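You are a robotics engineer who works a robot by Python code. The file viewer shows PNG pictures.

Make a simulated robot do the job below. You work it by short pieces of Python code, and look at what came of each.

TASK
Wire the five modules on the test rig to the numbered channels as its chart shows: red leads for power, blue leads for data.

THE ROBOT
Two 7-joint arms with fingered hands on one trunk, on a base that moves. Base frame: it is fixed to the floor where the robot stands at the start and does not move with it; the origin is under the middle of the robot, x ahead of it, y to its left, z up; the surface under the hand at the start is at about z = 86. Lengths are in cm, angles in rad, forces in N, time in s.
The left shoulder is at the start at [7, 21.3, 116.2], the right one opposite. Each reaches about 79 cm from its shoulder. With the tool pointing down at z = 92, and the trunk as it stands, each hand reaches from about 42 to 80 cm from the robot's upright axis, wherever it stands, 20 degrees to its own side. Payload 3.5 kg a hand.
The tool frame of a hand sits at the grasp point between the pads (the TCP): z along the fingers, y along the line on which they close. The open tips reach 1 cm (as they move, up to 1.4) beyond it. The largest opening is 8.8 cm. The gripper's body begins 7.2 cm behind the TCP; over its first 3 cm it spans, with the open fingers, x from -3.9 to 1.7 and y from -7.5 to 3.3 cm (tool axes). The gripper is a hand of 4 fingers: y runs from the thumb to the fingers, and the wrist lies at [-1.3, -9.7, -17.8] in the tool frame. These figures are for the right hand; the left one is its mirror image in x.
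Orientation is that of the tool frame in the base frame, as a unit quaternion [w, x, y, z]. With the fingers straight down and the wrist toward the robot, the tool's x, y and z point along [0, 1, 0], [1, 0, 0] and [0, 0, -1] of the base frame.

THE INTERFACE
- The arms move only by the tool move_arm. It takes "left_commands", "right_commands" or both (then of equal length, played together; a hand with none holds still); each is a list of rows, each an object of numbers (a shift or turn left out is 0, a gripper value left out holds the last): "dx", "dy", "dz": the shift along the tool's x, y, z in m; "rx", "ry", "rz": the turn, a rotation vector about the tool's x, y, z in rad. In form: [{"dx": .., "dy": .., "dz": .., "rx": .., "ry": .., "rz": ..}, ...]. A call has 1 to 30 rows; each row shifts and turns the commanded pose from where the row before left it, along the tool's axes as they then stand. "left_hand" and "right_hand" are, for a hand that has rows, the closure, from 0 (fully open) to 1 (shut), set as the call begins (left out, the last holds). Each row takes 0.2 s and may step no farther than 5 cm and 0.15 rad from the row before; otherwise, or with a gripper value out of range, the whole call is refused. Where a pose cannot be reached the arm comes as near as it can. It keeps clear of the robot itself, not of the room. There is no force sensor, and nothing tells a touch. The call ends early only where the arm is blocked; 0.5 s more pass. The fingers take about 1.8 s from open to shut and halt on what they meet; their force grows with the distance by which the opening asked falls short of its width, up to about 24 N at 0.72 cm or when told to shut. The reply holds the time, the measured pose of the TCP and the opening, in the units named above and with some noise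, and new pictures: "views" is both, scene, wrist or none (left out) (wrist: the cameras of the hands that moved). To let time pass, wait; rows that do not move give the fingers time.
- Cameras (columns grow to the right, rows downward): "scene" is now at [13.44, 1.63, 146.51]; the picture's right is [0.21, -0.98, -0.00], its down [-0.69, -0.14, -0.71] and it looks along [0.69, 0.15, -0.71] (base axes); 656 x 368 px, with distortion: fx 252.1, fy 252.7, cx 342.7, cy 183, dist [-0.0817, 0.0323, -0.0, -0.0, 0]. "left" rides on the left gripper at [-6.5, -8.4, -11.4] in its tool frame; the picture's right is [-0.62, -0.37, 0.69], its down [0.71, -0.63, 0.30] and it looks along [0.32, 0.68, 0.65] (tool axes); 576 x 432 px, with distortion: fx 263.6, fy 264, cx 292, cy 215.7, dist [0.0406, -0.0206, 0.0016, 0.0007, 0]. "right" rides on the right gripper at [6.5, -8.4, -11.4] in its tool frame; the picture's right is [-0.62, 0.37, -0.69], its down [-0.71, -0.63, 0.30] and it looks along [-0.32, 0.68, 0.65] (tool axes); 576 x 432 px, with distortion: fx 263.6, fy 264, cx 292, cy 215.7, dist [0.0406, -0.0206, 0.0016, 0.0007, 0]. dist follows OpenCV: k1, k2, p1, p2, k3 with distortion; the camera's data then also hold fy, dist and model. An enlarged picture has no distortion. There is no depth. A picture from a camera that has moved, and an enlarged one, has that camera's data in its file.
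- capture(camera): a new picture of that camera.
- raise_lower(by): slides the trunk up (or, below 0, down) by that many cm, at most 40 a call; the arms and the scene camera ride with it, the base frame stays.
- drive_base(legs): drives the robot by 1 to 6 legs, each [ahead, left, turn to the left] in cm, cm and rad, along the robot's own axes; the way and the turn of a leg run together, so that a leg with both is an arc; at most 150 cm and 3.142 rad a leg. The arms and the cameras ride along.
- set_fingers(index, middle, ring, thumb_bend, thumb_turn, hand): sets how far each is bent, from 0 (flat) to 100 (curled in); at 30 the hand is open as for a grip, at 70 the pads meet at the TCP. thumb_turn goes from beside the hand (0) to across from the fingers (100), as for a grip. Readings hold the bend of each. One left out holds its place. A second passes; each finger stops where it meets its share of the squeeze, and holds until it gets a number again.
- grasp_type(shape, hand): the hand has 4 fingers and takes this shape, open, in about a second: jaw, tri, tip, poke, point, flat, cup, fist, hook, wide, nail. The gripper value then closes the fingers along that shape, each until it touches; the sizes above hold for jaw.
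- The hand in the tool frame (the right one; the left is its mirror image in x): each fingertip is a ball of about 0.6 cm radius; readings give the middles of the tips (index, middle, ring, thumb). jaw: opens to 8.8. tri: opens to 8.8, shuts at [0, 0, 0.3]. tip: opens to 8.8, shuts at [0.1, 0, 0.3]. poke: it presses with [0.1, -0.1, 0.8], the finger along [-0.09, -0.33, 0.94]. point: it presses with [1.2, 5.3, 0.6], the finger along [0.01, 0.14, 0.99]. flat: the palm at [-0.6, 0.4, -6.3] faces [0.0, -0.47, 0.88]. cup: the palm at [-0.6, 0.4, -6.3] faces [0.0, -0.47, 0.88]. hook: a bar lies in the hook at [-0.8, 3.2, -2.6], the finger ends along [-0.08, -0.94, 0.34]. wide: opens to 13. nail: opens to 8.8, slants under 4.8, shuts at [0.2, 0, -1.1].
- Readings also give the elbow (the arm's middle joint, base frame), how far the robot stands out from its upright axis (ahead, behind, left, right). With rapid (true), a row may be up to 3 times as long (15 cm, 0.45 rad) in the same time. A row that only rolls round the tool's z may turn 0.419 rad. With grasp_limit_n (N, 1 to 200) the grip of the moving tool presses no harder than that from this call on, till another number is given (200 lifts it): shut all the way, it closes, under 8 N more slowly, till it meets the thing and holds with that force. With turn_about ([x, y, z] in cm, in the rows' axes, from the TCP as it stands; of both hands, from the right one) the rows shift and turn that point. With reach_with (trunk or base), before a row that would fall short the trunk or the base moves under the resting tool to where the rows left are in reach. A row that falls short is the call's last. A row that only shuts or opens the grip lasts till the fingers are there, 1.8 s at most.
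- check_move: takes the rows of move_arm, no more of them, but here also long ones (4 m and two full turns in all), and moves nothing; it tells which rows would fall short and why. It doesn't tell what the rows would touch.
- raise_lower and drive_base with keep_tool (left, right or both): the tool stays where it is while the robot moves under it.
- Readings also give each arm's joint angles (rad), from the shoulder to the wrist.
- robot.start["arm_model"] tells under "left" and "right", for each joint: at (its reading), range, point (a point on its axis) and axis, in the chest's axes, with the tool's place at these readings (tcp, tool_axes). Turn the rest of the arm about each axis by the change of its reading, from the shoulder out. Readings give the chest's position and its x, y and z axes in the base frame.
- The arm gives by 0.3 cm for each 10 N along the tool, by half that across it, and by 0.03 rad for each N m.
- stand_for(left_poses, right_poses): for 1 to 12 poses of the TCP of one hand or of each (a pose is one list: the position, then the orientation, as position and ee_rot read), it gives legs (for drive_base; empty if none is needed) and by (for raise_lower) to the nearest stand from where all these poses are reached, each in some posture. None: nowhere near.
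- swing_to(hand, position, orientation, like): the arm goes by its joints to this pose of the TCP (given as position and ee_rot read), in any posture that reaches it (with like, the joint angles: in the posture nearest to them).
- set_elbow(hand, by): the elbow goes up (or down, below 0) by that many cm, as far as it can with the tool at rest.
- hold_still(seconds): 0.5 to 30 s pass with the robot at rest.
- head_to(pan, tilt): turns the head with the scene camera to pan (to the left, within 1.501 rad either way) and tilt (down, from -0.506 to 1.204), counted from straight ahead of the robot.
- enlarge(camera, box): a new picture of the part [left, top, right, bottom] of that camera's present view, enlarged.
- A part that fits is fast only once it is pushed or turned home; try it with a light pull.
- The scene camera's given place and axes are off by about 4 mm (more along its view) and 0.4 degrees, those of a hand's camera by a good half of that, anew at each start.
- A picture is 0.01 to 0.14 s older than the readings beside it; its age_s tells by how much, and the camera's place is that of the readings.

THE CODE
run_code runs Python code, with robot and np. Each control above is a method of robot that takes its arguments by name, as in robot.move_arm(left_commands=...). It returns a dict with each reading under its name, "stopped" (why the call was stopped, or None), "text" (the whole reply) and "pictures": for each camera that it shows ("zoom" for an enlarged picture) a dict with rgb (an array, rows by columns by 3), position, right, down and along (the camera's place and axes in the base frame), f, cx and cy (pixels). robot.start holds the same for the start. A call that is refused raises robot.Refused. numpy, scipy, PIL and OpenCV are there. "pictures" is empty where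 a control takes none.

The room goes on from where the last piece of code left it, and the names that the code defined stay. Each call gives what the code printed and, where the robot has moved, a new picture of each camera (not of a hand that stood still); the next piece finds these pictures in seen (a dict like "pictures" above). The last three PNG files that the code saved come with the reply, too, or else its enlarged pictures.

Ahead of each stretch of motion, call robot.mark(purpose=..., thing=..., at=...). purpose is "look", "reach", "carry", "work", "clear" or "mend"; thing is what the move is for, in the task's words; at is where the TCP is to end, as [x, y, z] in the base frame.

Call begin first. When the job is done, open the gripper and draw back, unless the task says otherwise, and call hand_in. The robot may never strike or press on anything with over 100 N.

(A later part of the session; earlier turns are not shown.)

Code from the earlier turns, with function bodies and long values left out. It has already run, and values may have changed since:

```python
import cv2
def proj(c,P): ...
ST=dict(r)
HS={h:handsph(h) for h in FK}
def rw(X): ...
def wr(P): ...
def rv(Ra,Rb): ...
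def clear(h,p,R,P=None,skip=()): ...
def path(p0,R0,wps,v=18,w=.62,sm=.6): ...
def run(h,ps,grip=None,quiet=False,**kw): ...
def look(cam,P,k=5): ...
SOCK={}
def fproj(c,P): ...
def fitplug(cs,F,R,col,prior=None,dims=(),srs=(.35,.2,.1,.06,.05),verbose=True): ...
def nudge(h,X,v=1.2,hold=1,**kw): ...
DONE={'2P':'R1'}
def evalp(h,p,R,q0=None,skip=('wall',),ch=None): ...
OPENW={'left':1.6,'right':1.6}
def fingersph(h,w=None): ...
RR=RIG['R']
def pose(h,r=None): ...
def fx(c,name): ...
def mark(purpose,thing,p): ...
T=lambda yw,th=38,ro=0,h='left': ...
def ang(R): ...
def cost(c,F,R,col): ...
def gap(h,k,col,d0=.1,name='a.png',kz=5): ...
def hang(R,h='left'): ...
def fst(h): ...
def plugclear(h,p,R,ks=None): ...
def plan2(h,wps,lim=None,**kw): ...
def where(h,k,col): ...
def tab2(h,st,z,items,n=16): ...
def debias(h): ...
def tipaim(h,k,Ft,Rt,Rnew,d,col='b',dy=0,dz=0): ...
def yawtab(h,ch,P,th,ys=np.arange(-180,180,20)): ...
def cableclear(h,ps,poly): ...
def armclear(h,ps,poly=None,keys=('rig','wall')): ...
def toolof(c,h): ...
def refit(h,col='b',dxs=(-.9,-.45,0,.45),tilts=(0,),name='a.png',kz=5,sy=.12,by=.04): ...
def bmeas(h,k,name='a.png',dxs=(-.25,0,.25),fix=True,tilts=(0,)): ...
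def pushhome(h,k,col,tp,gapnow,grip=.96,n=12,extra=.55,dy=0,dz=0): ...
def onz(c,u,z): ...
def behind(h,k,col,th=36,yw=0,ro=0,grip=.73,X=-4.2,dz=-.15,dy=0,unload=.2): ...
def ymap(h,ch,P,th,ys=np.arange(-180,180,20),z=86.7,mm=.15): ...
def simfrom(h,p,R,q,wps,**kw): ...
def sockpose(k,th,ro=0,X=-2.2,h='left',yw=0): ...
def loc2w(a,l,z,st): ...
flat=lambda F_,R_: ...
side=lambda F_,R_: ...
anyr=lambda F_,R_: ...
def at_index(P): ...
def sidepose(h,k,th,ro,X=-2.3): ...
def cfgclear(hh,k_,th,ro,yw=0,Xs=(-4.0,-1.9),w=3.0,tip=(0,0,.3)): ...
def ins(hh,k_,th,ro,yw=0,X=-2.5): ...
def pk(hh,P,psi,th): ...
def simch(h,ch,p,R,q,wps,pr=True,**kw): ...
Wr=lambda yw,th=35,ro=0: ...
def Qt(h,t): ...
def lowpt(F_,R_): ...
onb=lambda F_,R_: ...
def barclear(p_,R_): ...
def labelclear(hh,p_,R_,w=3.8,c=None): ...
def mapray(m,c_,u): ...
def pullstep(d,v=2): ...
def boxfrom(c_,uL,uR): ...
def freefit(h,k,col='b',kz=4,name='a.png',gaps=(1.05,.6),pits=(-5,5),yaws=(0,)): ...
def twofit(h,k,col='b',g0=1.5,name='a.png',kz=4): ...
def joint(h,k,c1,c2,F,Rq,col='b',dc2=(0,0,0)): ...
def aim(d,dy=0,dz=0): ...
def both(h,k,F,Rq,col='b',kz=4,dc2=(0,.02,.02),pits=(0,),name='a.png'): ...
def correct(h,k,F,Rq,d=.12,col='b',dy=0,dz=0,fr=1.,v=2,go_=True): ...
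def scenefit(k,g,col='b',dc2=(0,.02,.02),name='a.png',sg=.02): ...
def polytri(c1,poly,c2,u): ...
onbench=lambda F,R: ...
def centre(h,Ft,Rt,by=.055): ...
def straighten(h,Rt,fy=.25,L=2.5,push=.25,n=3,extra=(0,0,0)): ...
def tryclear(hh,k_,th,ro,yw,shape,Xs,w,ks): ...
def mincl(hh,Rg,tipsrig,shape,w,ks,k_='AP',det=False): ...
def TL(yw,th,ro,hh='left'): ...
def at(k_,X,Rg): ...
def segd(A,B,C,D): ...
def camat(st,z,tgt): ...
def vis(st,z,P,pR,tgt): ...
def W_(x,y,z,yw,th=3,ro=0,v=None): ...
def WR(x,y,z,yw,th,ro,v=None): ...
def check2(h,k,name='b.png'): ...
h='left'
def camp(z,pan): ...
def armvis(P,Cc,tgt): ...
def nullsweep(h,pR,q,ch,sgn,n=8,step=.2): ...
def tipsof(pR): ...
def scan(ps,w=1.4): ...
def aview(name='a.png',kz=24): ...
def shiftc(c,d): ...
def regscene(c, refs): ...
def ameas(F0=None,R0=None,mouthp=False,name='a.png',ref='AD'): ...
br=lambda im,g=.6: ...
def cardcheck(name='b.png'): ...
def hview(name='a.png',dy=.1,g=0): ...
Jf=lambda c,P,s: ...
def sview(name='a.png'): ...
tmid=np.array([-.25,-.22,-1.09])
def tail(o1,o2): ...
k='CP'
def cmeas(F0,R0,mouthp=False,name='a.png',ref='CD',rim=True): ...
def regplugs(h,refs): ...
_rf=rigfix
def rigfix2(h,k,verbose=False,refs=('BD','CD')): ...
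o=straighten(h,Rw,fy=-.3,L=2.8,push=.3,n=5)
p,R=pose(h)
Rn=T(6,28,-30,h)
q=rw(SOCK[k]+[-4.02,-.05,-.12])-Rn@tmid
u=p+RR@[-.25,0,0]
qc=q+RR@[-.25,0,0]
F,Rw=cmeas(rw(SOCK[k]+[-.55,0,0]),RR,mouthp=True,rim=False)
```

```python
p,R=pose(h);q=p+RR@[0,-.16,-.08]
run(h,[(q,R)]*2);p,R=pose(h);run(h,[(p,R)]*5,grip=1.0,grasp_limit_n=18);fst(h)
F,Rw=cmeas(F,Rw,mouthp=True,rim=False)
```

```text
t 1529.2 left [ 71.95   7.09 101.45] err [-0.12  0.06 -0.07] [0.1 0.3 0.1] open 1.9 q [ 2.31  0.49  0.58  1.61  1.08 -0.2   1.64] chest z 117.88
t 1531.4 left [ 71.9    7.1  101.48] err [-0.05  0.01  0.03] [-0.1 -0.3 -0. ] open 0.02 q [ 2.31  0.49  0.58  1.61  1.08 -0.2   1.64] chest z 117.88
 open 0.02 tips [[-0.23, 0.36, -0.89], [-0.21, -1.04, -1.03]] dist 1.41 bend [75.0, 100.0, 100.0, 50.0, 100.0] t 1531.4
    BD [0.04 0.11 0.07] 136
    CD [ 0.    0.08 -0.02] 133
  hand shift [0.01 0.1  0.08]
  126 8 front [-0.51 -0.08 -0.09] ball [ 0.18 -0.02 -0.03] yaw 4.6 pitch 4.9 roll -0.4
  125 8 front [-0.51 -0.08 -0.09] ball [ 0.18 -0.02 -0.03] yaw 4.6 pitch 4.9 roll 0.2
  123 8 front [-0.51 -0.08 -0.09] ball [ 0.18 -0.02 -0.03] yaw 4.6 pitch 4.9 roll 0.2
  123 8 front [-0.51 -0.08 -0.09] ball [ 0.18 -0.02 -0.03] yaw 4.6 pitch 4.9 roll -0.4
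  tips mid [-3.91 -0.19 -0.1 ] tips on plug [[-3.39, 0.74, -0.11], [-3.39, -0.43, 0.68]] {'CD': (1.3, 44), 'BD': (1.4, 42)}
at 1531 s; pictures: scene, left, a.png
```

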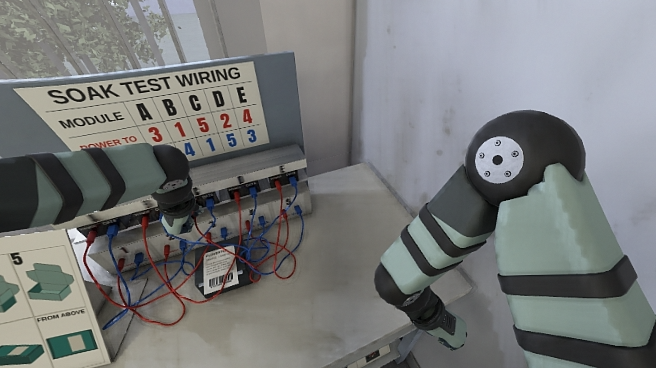

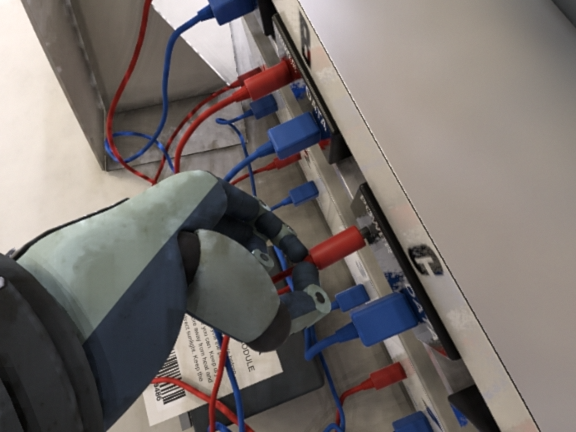

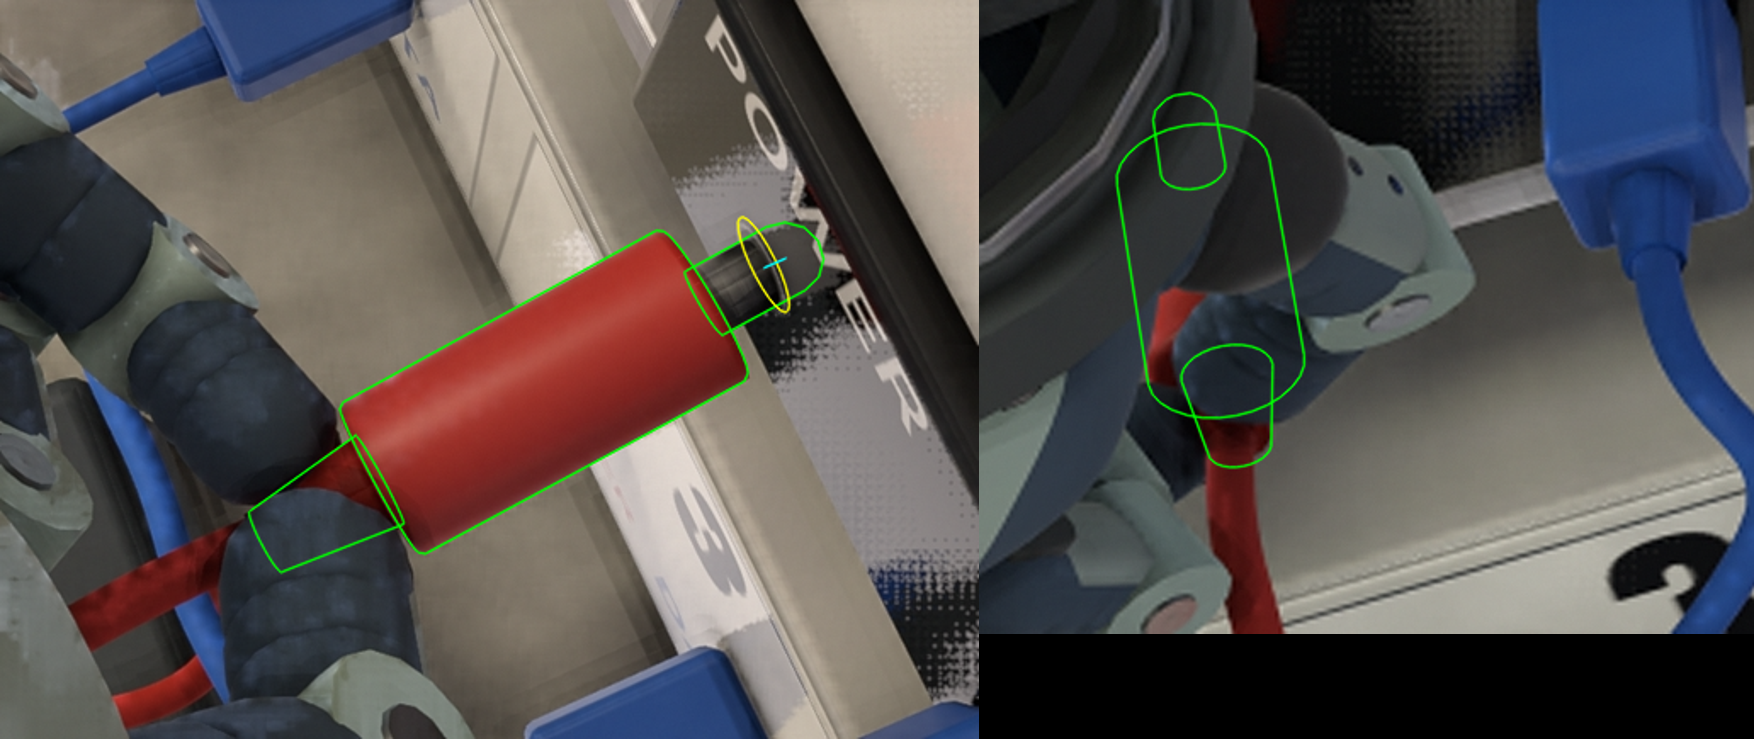

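```python
p,R=pose(h);a=p+RR@[.2,.29,.2];q=p+RR@[1.15,.29,.22]
run(h,path(p,R,[(a,R),(q,R)],v=1.0,sm=.2)+[(q,R)]);fst(h)
F,Rw=cmeas(rw(SOCK[k]+[-.15,0,0]),RR,mouthp=True,rim=False)
```

```text
t 1533.3 left [ 72.66   7.25 101.66] err [-0.35 -0.25 -0.04] [-0.2  0.5 -0.1] open 0.02 q [ 2.3   0.48  0.57  1.56  1.07 -0.22  1.61] chest z 117.9
 open 0.02 tips [[-0.35, 0.51, -0.91], [-0.05, -0.92, -1.09]] dist 1.47 bend [75.0, 100.0, 100.0, 50.0, 100.0] t 1533.3
    BD [-0.07  0.11  0.05] 130
    CD [-0.3   0.13 -0.05] 106
  hand shift [-0.19  0.13  0.  ]
  102 11 front [ 0.14 -0.02 -0.02] ball [ 0.84 -0.01  0.01] yaw 1.0 pitch 2.3 roll 0.1
  96 14 front [-0.09 -0.02 -0.03] ball [ 0.61 -0.01 -0.01] yaw 1.1 pitch 1.8 roll -0.1
  95 14 front [-0.08 -0.02 -0.03] ball [ 0.61 -0.01 -0.01] yaw 1.1 pitch 1.8 roll -0.1
  95 14 front [-0.09 -0.02 -0.03] ball [ 0.61 -0.01 -0.01] yaw 1.0 pitch 1.8 roll 0.1
  tips mid [-3.44  0.13  0.08] tips on plug [[-3.47, 0.85, -0.12], [-3.69, -0.41, 0.62]] {'CD': (1.6, 44), 'BD': (1.0, 42)}
at 1533 s; pictures: scene, left, a.png
```

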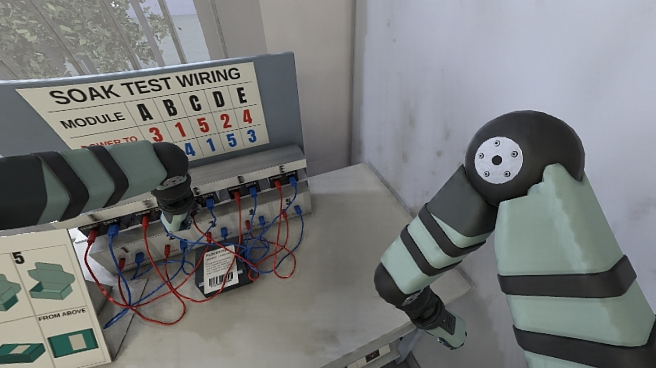

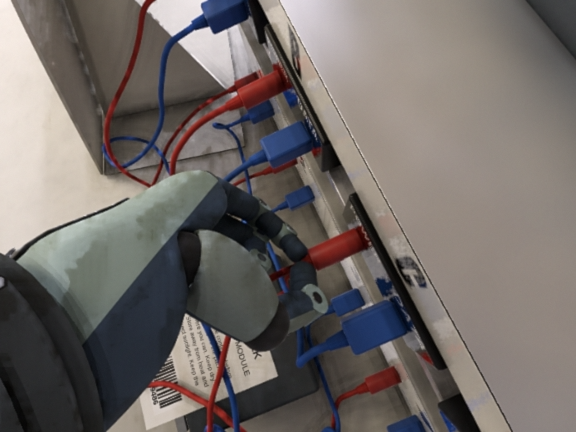

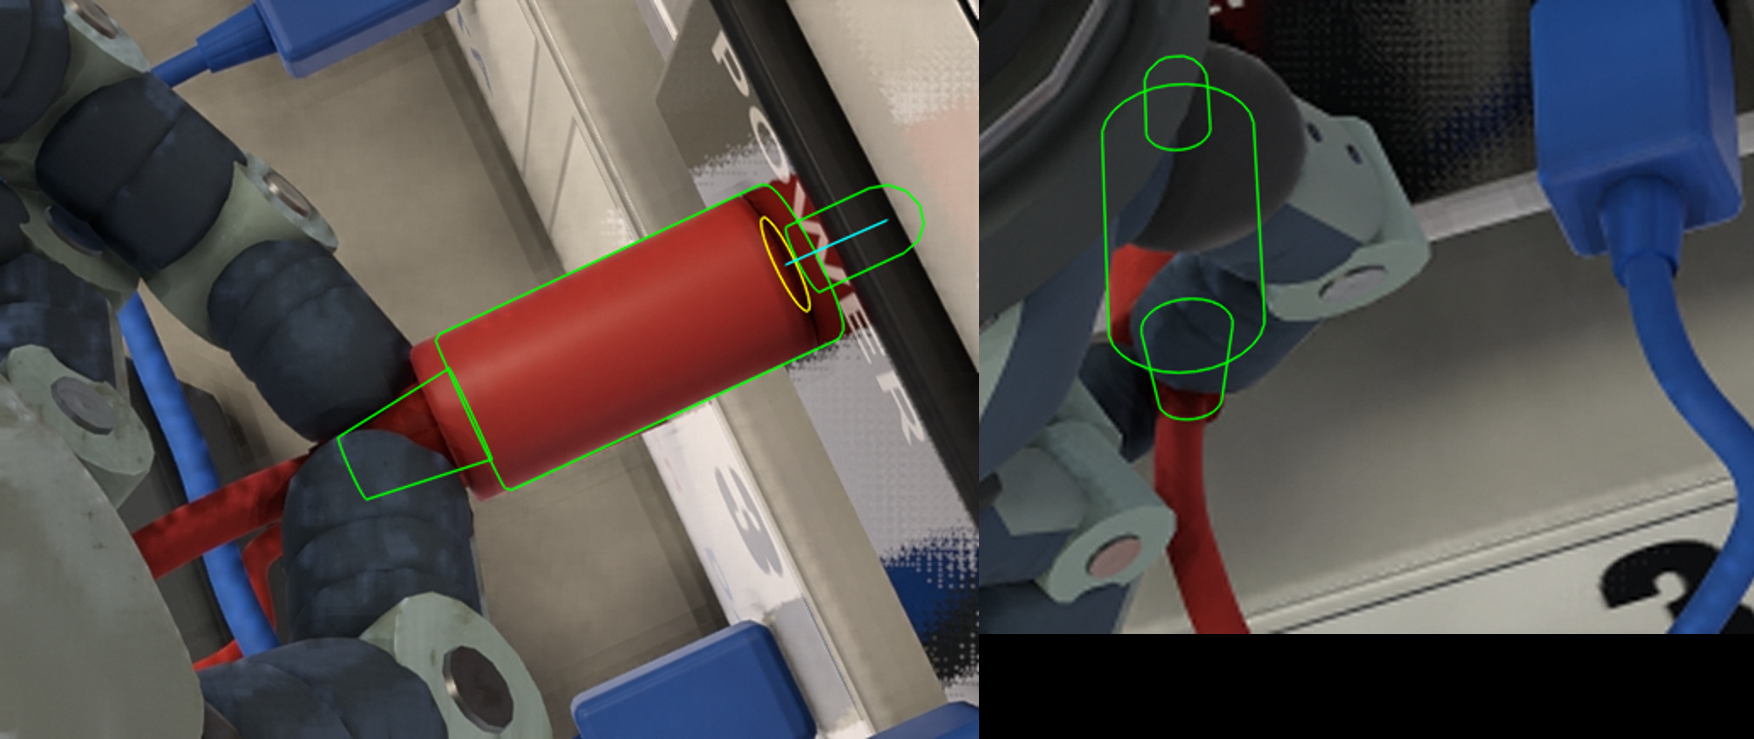

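```python
rigfix=_rf
p,R=pose(h);a=p+RR@[.1,.03,0]
mark('work','press and light pull on the red plug in module C power',p)
run(h,[(a,R)]*2);p,R=pose(h);b_=p+RR@[-1.6,0,0]
run(h,path(p,R,[(b_,R)],v=2.2,sm=.2)+[(b_,R)],grasp_limit_n=12);fst(h)
F,Rq,x=gap(h,k,'r')
```

```text
t 1533.8 left [ 72.67   7.26 101.68] err [-0.09 -0.03  0.02] [-0.  -0.1 -0.1] open 0.02 q [ 2.29  0.48  0.57  1.55  1.07 -0.23  1.61] chest z 117.9
t 1535.4 left [ 71.81   7.2  101.65] err [ 0.73  0.1  -0.03] [ 0.4 -0.1  0.2] open 0.02 q [ 2.31  0.52  0.61  1.62  1.1  -0.18  1.64] chest z 117.9
 open 0.02 tips [[-0.32, 0.38, -1.0], [-0.24, -0.91, -1.08]] dist 1.29 bend [75.0, 100.0, 100.0, 51.0, 100.0] t 1535.4
 GAP 0.01 [-0.   -0.05] yaw 0.6 pitch 1.4 roll -0.0 edges 159 tips [[-4.08, 0.54, -0.25], [-4.08, -0.57, 0.43]] mid [-4.08 -0.01  0.09] open 0.02
at 1535 s; pictures: scene, left, a.png
```

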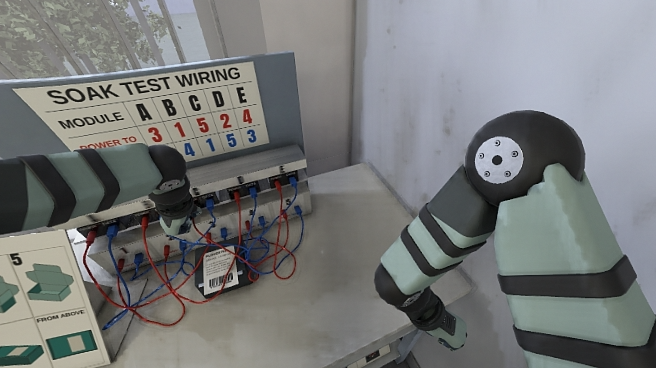

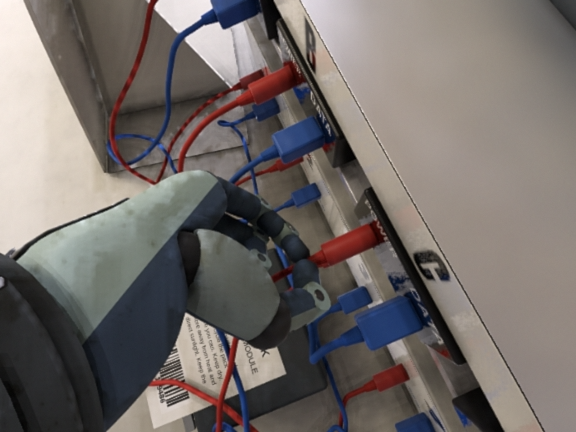

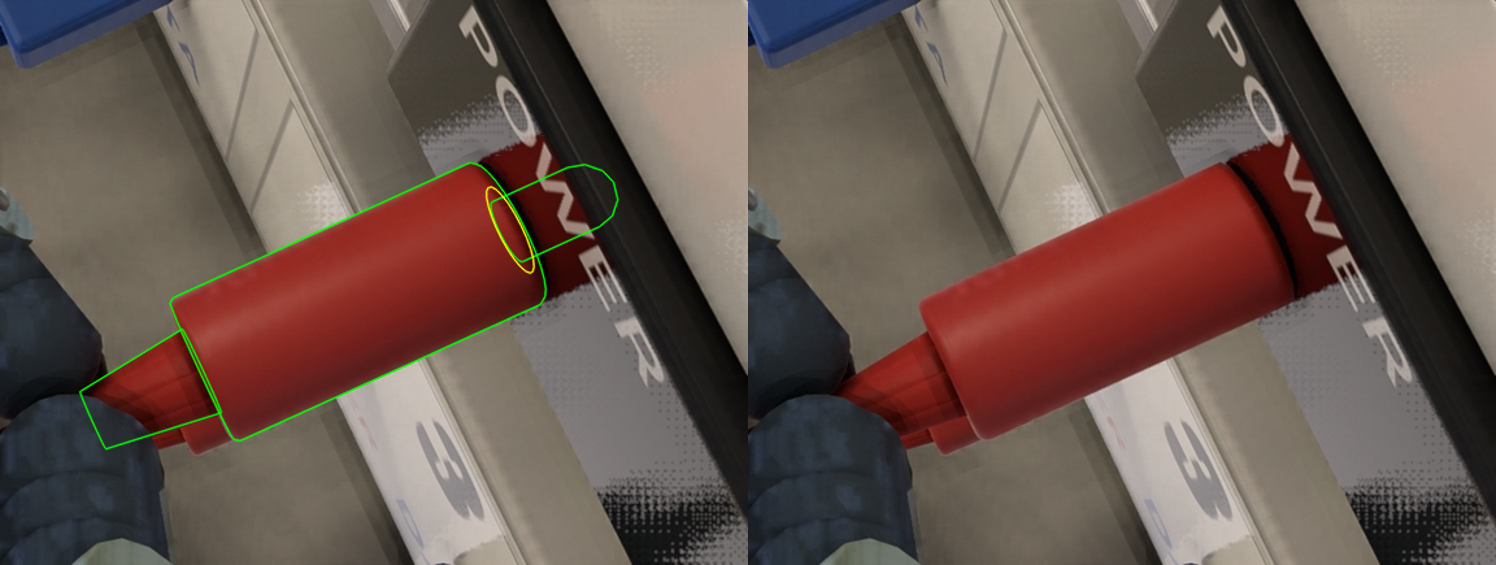

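```python
DONE['CP']='R4'
c0=fx(robot.capture(camera=h)['pictures'][h],h);ims=[];names=[]
for kk in sorted(SOCK):
    u=proj(c0,[rw(SOCK[kk]+[-.8,0,0])])[0];d_=np.linalg.norm(rw(SOCK[kk])-c0['position'])
    if 8<u[0]<568 and 8<u[1]<424 and (rw(SOCK[kk])-c0['position'])@c0['along']>0:
        c=look(h,[rw(SOCK[kk]+[-.9,0,0])],min(16,max(5,d_/2.4)));uu=fproj(c,np.array([rw(SOCK[kk]+[-.9,0,0])]))[0];w=int(c['f']/d_*2.0)
        im=cv2.resize(cv2.getRectSubPix(br(c['rgb'],.75),(2*w,2*w),(float(uu[0]),float(uu[1]))),(380,380),interpolation=cv2.INTER_CUBIC);cv2.putText(im,kk,(8,30),0,1,(255,255,0),2);ims.append(im);names.append(kk)
print(names)
while len(ims)%5: ims.append(np.zeros_like(ims[0]))
from PIL import Image
Image.fromarray(np.vstack([np.hstack(ims[i:i+5]) for i in range(0,len(ims),5)])).save('a.png')
```

```text
['1D', '1P', '2D', '2P', '3D', '3P', '4P', 'BD', 'BP', 'CD', 'CP', 'EP']
at 1535 s; pictures: a.png
```

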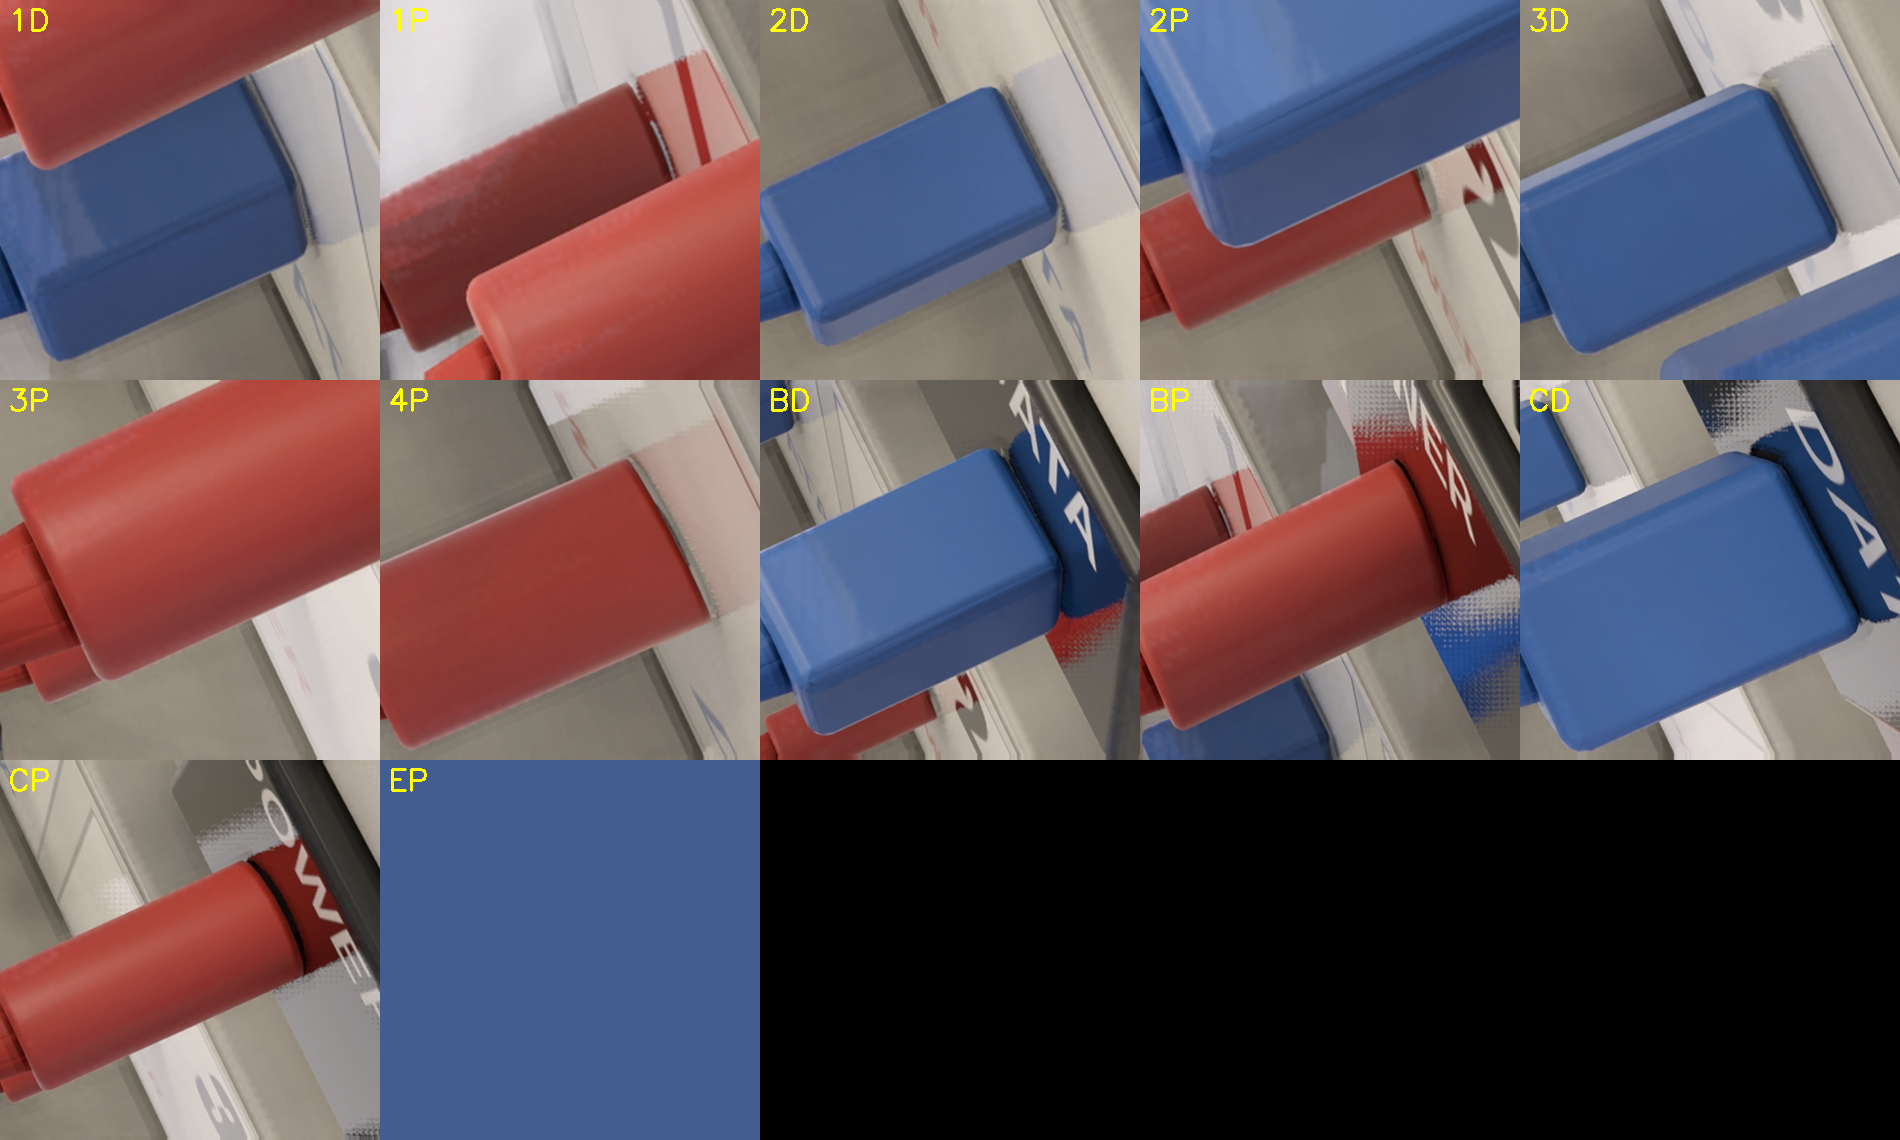

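```python
def gallery(cam,kks,name='a.png',n=4,px=470,half=2.0,g=.75):
    ims=[]
    for kk in kks:
        P=rw(SOCK[kk]+[-.9,0,0]);c=look(cam,[P],30 if cam=='scene' else 8);uu=fproj(c,np.array([P]))[0];w=int(c['f']/((P-c['position'])@c['along'])*half)
        im=cv2.resize(cv2.getRectSubPix(br(c['rgb'],g),(2*w,2*w),(float(uu[0]),float(uu[1]))),(px,px),interpolation=cv2.INTER_CUBIC);cv2.putText(im,kk,(8,30),0,1,(255,255,0),2);ims.append(im)
    while len(ims)%n: ims.append(np.zeros_like(ims[0]))
    Image.fromarray(np.vstack([np.hstack(ims[i:i+n]) for i in range(0,len(ims),n)])).save(name)
gallery('scene',['3D','4D','5D','5P','DD','ED','DP','EP'])
for kk in ('3D','4D','5D','CD','DD','ED'):
    c=look('scene',[rw(SOCK[kk]+[-1.5,0,0])],24);S1=rw(SOCK[kk])
    Fa,Ra,_=fitplug([c],S1,RR,'b',prior=lambda F,R:np.r_[(F-S1)[2]/.005,rv(RR,R)/.02],srs=(.2,.1,.06,.04),verbose=False);print(kk,((Fa-S1)@RR).round(2),ang(Ra),round(cost(c,Fa,Ra,'b')))
```

```text
3D [ 0.    0.05 -0.  ] yaw 0.8 pitch -0.4 roll 0.5 91
4D [ 0.01  0.06 -0.  ] yaw -0.8 pitch -0.4 roll -0.2 91
5D [-0.09 -0.   -0.  ] yaw 1.4 pitch 0.1 roll -0.8 79
CD [0.06 0.05 0.  ] yaw -0.3 pitch 1.0 roll -0.0 109
DD [ 0.02 -0.    0.  ] yaw -0.4 pitch 1.1 roll -1.0 99
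ED [0.01 0.04 0.  ] yaw -0.2 pitch 0.7 roll 2.1 94
at 1535 s; pictures: a.png
```

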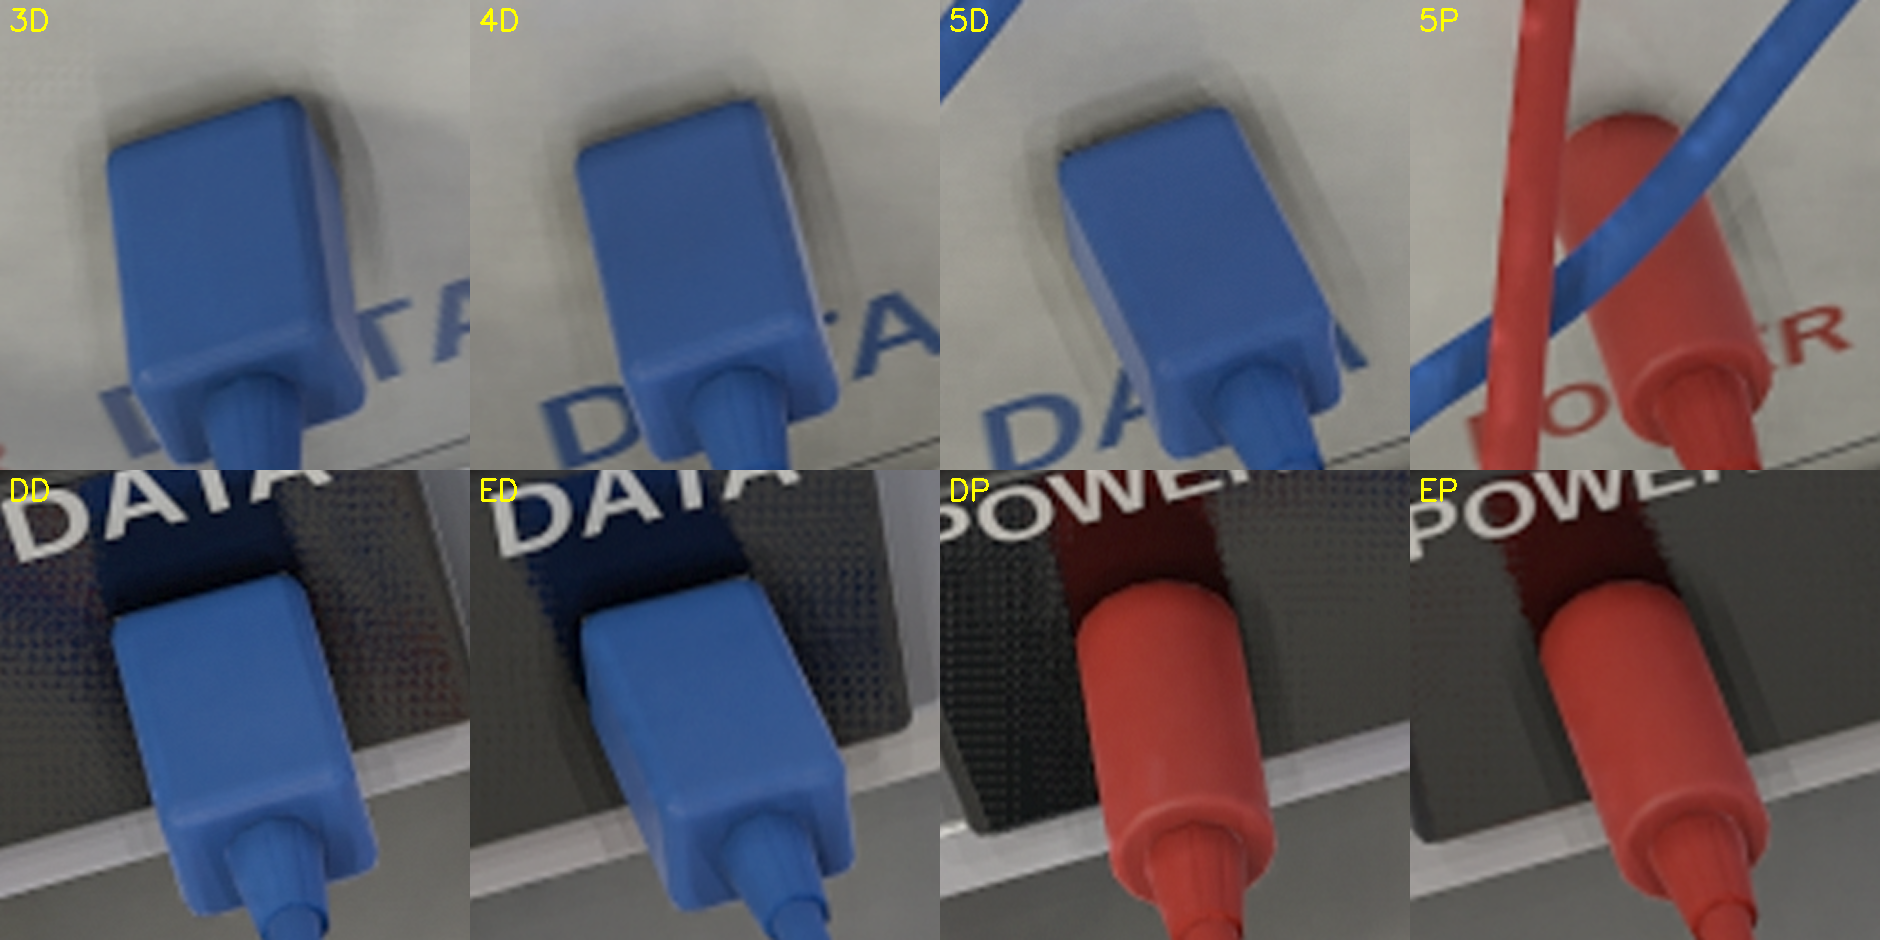

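```python
h='left';p,R=pose(h);OPENW[h]=2.1
wl=[(p+RR@[-.6,0,1.3],R,4),(p+RR@[-4,.5,4.2],R),W_(57,11,106,10,18,-15),W_(45,21,102,20,5,0)]
psl=plan2(h,wl);okl=plan2.ok;print([plugclear(h,*x) for x in psl[:5]])
h='right';k='5D';OPENW[h]=2.3;qR=np.array(ST['right_joint angles'])
cab={'ED':np.array([[-3.8,-24.1,16.5],[-6.5,-23,15],[-8.5,-20,12.5],[-10,-14,10]]),'EP':np.array([[-3.8,-19.9,16.5],[-7,-20,14.5],[-10,-20,10],[-13,-20,5],[-16,-19,1.5]])}
cabp={a:np.vstack([np.linspace(v[i],v[i+1],6) for i in range(len(v)-1)]) for a,v in cab.items()}
def cabclear(h,p,R):
    S=np.r_[HS[h],fingersph(h)];Wd=wr(S[:,:3]@R.T+p);return {a:round(float((np.linalg.norm(Wd[:,None]-v[None],axis=2).min(1)-S[:,3]).min()),1) for a,v in cabp.items()}
for yw in (0,10):
  for th in (30,38):
    for ro in (35,45,55):
        Rn=T(yw,th,ro,h);q=rw(SOCK[k]+[-3.4,0,0])-Rn@[0,-.05,.3];e,m,cl,q_=evalp(h,q,Rn,skip=('board','box'))
        print(yw,th,ro,'e %.2f m %.2f'%(e,m),cl,plugclear(h,q,Rn,['5P','ED','EP']),cabclear(h,q,Rn),'index-thumb',(RR.T@Rn@[0,1.6,0]).round(2))
```

```text
sim rows 14 err 0.00 margin 0.09 q [ 2.79  0.37  0.12  2.43  1.12 -0.46  1.72] elbow [ 34.  16. 143.] {'rig': (3.5, 43, 0), 'board': (10.5, 41, 9), 'table': (14.5, 46, 0), 'wall': (53.6, 49, 0), 'box': (7.0, 46, 0)} 
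check: every row is in reach 
[{'CD': (1.6, 44), 'BD': (1.5, 42), 'CP': (0.4, 43)}, {'CD': (1.8, 43), 'BD': (1.6, 42), 'CP': (0.4, 40)}, {'CD': (2.4, 43), 'BD': (2.2, 42), 'CP': (0.8, 40)}, {}, {}]
0 30 35 e 0.46 m 0.01 {'rig': (1.1, 36), 'table': (3.7, 46), 'wall': (23.3, 54)} {'5P': (2.2, 43), 'ED': (2.0, 29)} {'ED': 1.2, 'EP': 2.7} index-thumb [ 0.   -1.31 -0.92]
0 30 45 e 0.00 m 0.12 {'rig': (1.1, 36), 'table': (3.3, 46), 'wall': (21.7, 53)} {} {'ED': 2.1, 'EP': 4.3} index-thumb [ 0.   -1.13 -1.13]
0 30 55 e 0.00 m 0.23 {'rig': (1.3, 36), 'table': (2.9, 46), 'wall': (18.7, 53)} {} {'ED': 3.4, 'EP': 5.4} index-thumb [ 0.   -0.92 -1.31]
0 38 35 e 0.00 m 0.03 {'rig': (3.1, 36), 'table': (3.3, 46), 'wall': (23.1, 54)} {'5P': (2.1, 43), 'ED': (2.4, 36)} {'ED': 1.8, 'EP': 2.7} index-thumb [-0.   -1.31 -0.92]
0 38 45 e 0.00 m 0.15 {'rig': (3.1, 36), 'table': (3.0, 46), 'wall': (21.0, 53)} {} {'ED': 2.6, 'EP': 4.0} index-thumb [-0.   -1.13 -1.13]
0 38 55 e 0.00 m 0.26 {'rig': (3.2, 36), 'table': (2.6, 46), 'wall': (17.9, 53)} {} {'ED': 3.5, 'EP': 5.1} index-thumb [ 0.   -0.92 -1.31]
10 30 35 e 0.00 m 0.05 {'rig': (1.0, 36), 'table': (3.7, 46), 'wall': (22.6, 54)} {'5P': (2.3, 43), 'ED': (2.0, 29)} {'ED': 1.6, 'EP': 3.5} index-thumb [ 0.23 -1.29 -0.92]
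10 30 45 e 0.00 m 0.14 {'rig': (0.5, 36), 'table': (3.3, 46), 'wall': (21.0, 53)} {} {'ED': 2.6, 'EP': 5.0} index-thumb [ 0.2  -1.11 -1.13]
10 30 55 e 0.00 m 0.22 {'rig': (0.3, 36), 'table': (2.9, 46), 'wall': (19.0, 53)} {} {'ED': 3.9, 'EP': 5.6} index-thumb [ 0.16 -0.9  -1.31]
10 38 35 e 0.00 m 0.10 {'rig': (3.0, 36), 'table': (3.3, 46), 'wall': (22.0, 54)} {'5P': (2.3, 43), 'ED': (2.4, 36)} {'ED': 2.1, 'EP': 3.6} index-thumb [ 0.23 -1.29 -0.92]
10 38 45 e 0.00 m 0.20 {'rig': (2.5, 36), 'table': (3.0, 46), 'wall': (19.5, 53)} {} {'ED': 3.0, 'EP': 4.8} index-thumb [ 0.2  -1.11 -1.13]
10 38 55 e 0.00 m 0.28 {'rig': (2.2, 36), 'table': (2.6, 46), 'wall': (17.2, 53)} {} {'ED': 4.1, 'EP': 5.4} index-thumb [ 0.16 -0.9  -1.31]
at 1535 s; pictures: scene
```

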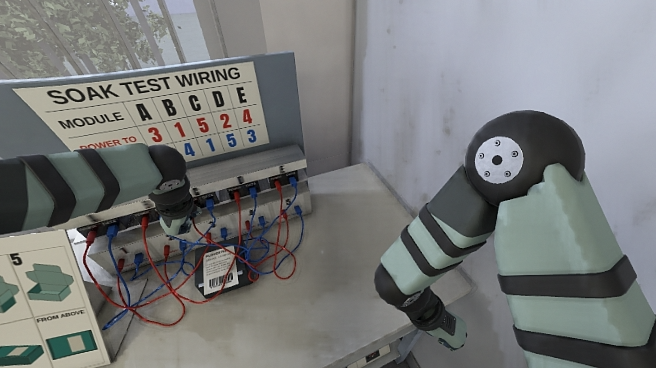

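```python
h='left';p,R=pose(h)
wl=[(p+RR@[-.4,.3,1.3],R,4),(p+RR@[-4,.8,4.2],R),W_(57,11.5,105,10,18,-15),W_(47,20,101,22,4,0)]
psl=plan2(h,wl)
if plan2.ok:
    mark('clear','red plug in module C power',psl[-1][0])
    run(h,[(p+RR@[.15,0,0],R)]*3+psl,grip=.76)
h='right';k='5D';OPENW[h]=2.3;Rn=T(4,38,45,h);tm=np.array([0,-.03,.3])
rel=lambda X,R_=None:(rw(SOCK[k]+np.array(X,float))-(Rn if R_ is None else R_)@tm,Rn if R_ is None else R_)
p,R=pose(h);print(p,hang(R,h))
wr_=[WR(41,-37,95,-28,12,12),WR(55,-31,97,-8,26,32),rel([-8,-6.5,5]),rel([-4.5,-2.3,2.3])+(7,)]
ps=plan2(h,wr_);_=simfrom(h,p,R,np.array(ST['right_joint angles']),wr_+[rel([-4.1,0,0])]);print([cabclear(h,*x) for x in ps[-7:]],[plugclear(h,*x) for x in ps[-4:]])
```

```text
sim rows 14 err 0.00 margin 0.19 q [ 2.7   0.35  0.14  2.32  1.11 -0.5   1.73] elbow [ 37.  15. 142.] {'rig': (3.5, 43, 0), 'board': (9.8, 41, 9), 'table': (14.4, 46, 0), 'wall': (53.6, 49, 0), 'box': (7.0, 46, 0)} 
check: every row is in reach 
t 1539.1 left [ 46.84  20.09 101.07] err [-0.16  0.09  0.07] [-0.  -0.2 -0. ] open 2.16 q [ 2.69  0.44  0.21  2.32  1.23 -0.48  1.72] chest z 117.89
[ 32.86 -39.98  90.44] yaw -41 th 4 roll -0
sim rows 19 err 0.00 margin 0.21 q [ 1.82 -0.08  0.83  1.    0.63 -0.23  1.36] elbow [ 39. -35. 123.] {'rig': (4.2, 36, 18), 'board': (46.6, 22, 18), 'table': (5.3, 43, 0), 'wall': (10.7, 53, 9), 'box': (17.6, 43, 18)} 
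check: every row is in reach 
0.21/3 0.22/3 0.23/3 0.25/3 0.30/3 0.36/3 0.42/3 0.49/3 0.57/1 0.57/1 0.56/1 0.54/1 0.51/1 0.47/1 0.43/1 0.39/1 0.34/1 0.29/1 0.26/1 0.25/1 [ 1.74 -0.15  0.83  0.91  0.63 -0.22  1.36] {'rig': 3.6, 'board': 44.6, 'table': 3.0, 'wall': 10.7, 'box': 15.2}
[{'ED': 7.1, 'EP': 8.9}, {'ED': 5.9, 'EP': 8.0}, {'ED': 5.1, 'EP': 7.1}, {'ED': 4.3, 'EP': 6.5}, {'ED': 3.8, 'EP': 5.8}, {'ED': 3.7, 'EP': 5.4}, {'ED': 3.6, 'EP': 5.4}] [{}, {}, {}, {}]
at 1539 s; pictures: scene, left
```

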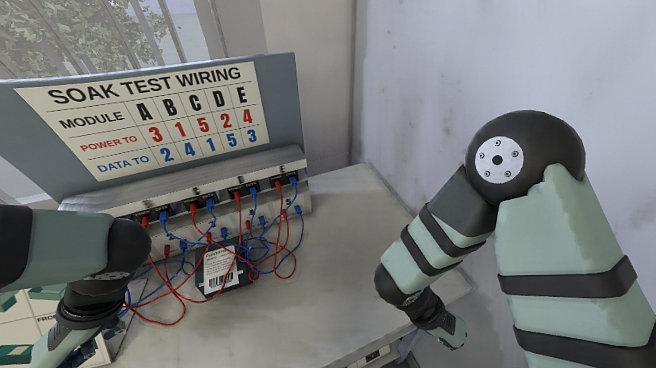

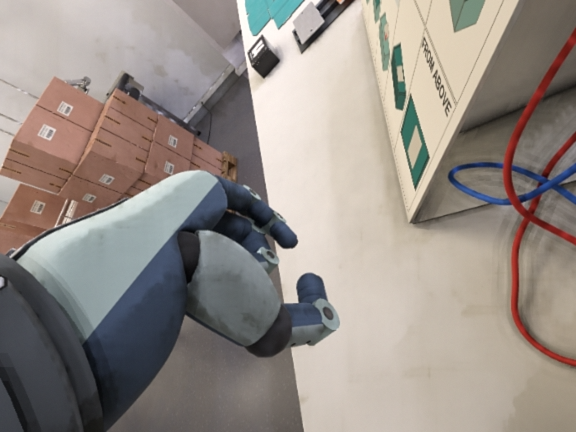

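```python
if plan2.ok:
    mark('reach','blue plug in channel 5 data',rel([-4.1,0,0])[0])
    run(h,ps+[ps[-1]],grip=.74,grasp_limit_n=10);fst(h)
    F,Rq,x=gap(h,k,'b')
    gallery(h,['5D','5P','4D'],'b.png',n=3,px=520)
```

```text
t 1543.2 right [ 73.67 -21.19  93.56] err [-0.16 -0.05  0.02] [-0.   0.1 -0. ] open 2.38 q [ 1.92 -0.15  0.57  1.09  0.39 -0.29  1.61] chest z 117.95
 open 2.38 tips [[0.02, 1.77, 0.3], [0.0, -1.86, 0.28]] dist 3.63 bend [59.0, 93.0, 95.0, 59.0, 100.0] t 1543.2
 GAP 0.09 [ 0.03 -0.03] yaw 1.8 pitch 1.3 roll 0.9 edges 134 tips [[-4.67, -3.59, 1.22], [-4.88, -1.04, 3.79]] mid [-4.78 -2.32  2.51] open 2.38
at 1543 s; pictures: scene, right, a.png, b.png
```

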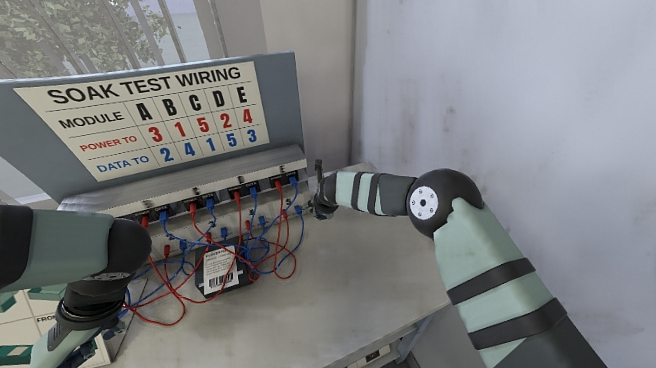

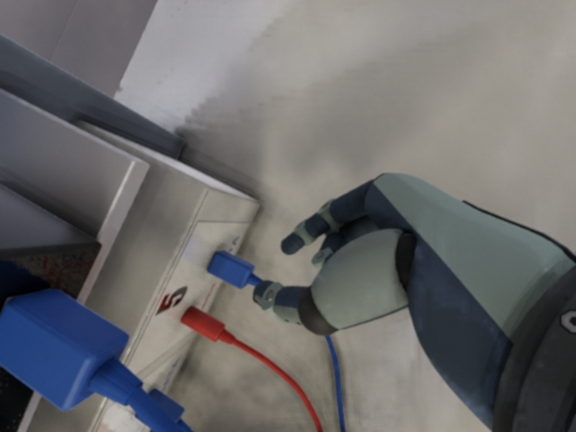

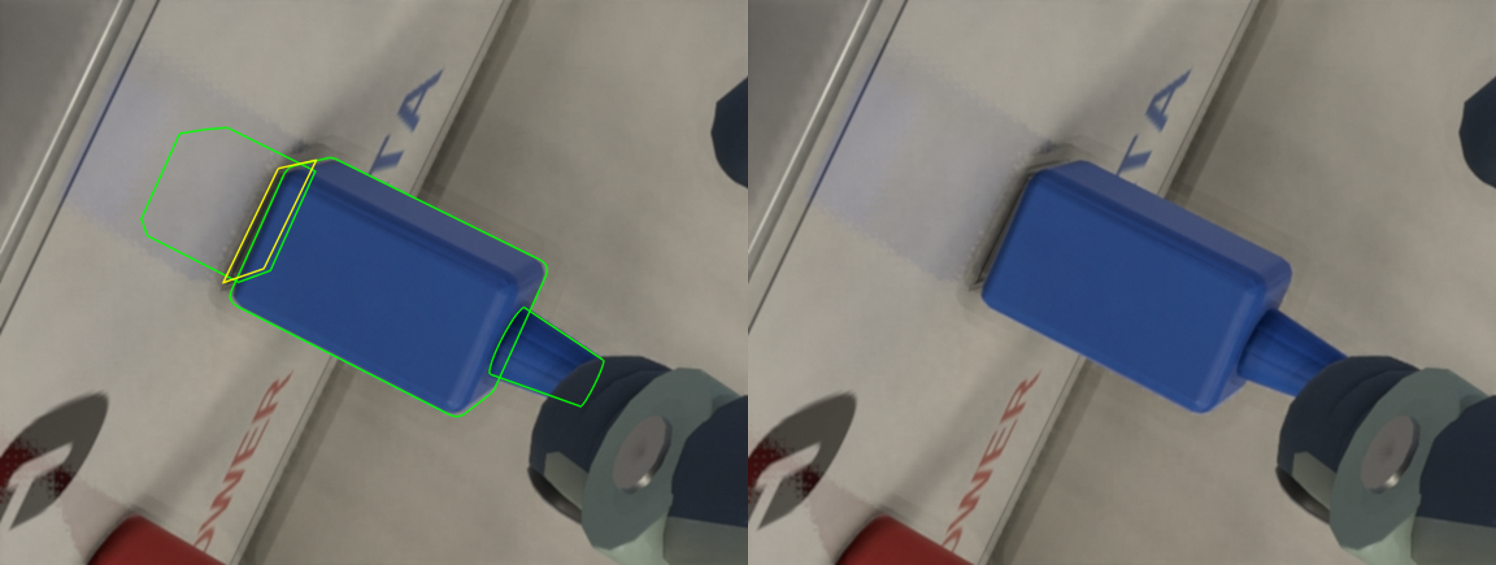

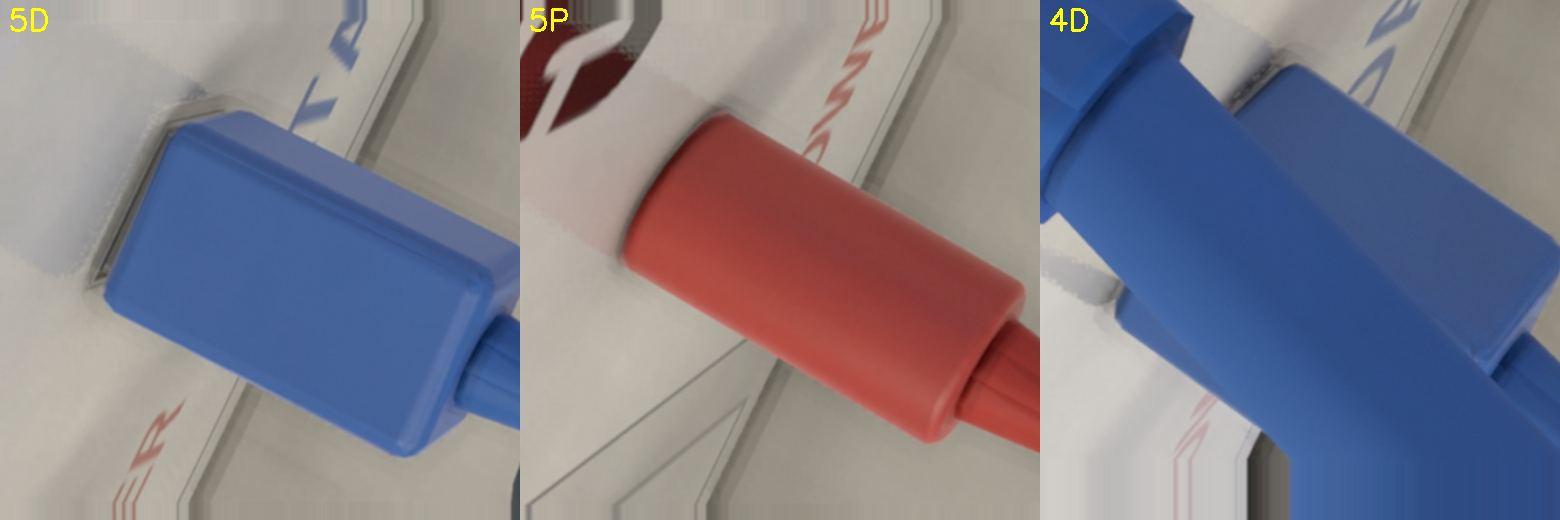

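```python
p,R=pose(h);m=np.array([-4.78,-2.32,2.51]);q=p+RR@(np.array([-3.65,-.05,-.05])-m);a=p+RR@(np.array([-3.85,-1.0,1.0])-m)
print(plugclear(h,q+RR@[.4,0,0],R),cabclear(h,q+RR@[.4,0,0],R),clear(h,q+RR@[.4,0,0],R,None,('board','box')))
mark('work','blue plug in channel 5 data: press it home',q)
run(h,path(p,R,[(a,R),(q,R)],v=3.5,sm=.3)+[(q,R)]);fst(h)
F,Rq,x=gap(h,k,'b')
```

```text
{'5D': (0.9, 43)} {'ED': 2.6, 'EP': 4.2} {'rig': (2.6, 36), 'table': (2.7, 46), 'wall': (27.9, 0)}
t 1544.9 right [ 74.69 -18.89  90.95] err [ 0.13 -0.07 -0.05] [0. 0. 0.] open 2.38 q [ 1.82 -0.23  0.55  0.94  0.4  -0.31  1.62] chest z 117.95
 open 2.38 tips [[0.02, 1.77, 0.3], [0.0, -1.86, 0.28]] dist 3.63 bend [59.0, 93.0, 95.0, 59.0, 100.0] t 1544.9
 GAP 0.11 [ 0.01 -0.01] yaw 2.1 pitch 0.5 roll 0.7 edges 124 tips [[-3.43, -1.41, -1.49], [-3.63, 1.15, 1.07]] mid [-3.53 -0.13 -0.21] open 2.38
at 1545 s; pictures: scene, right, a.png
```

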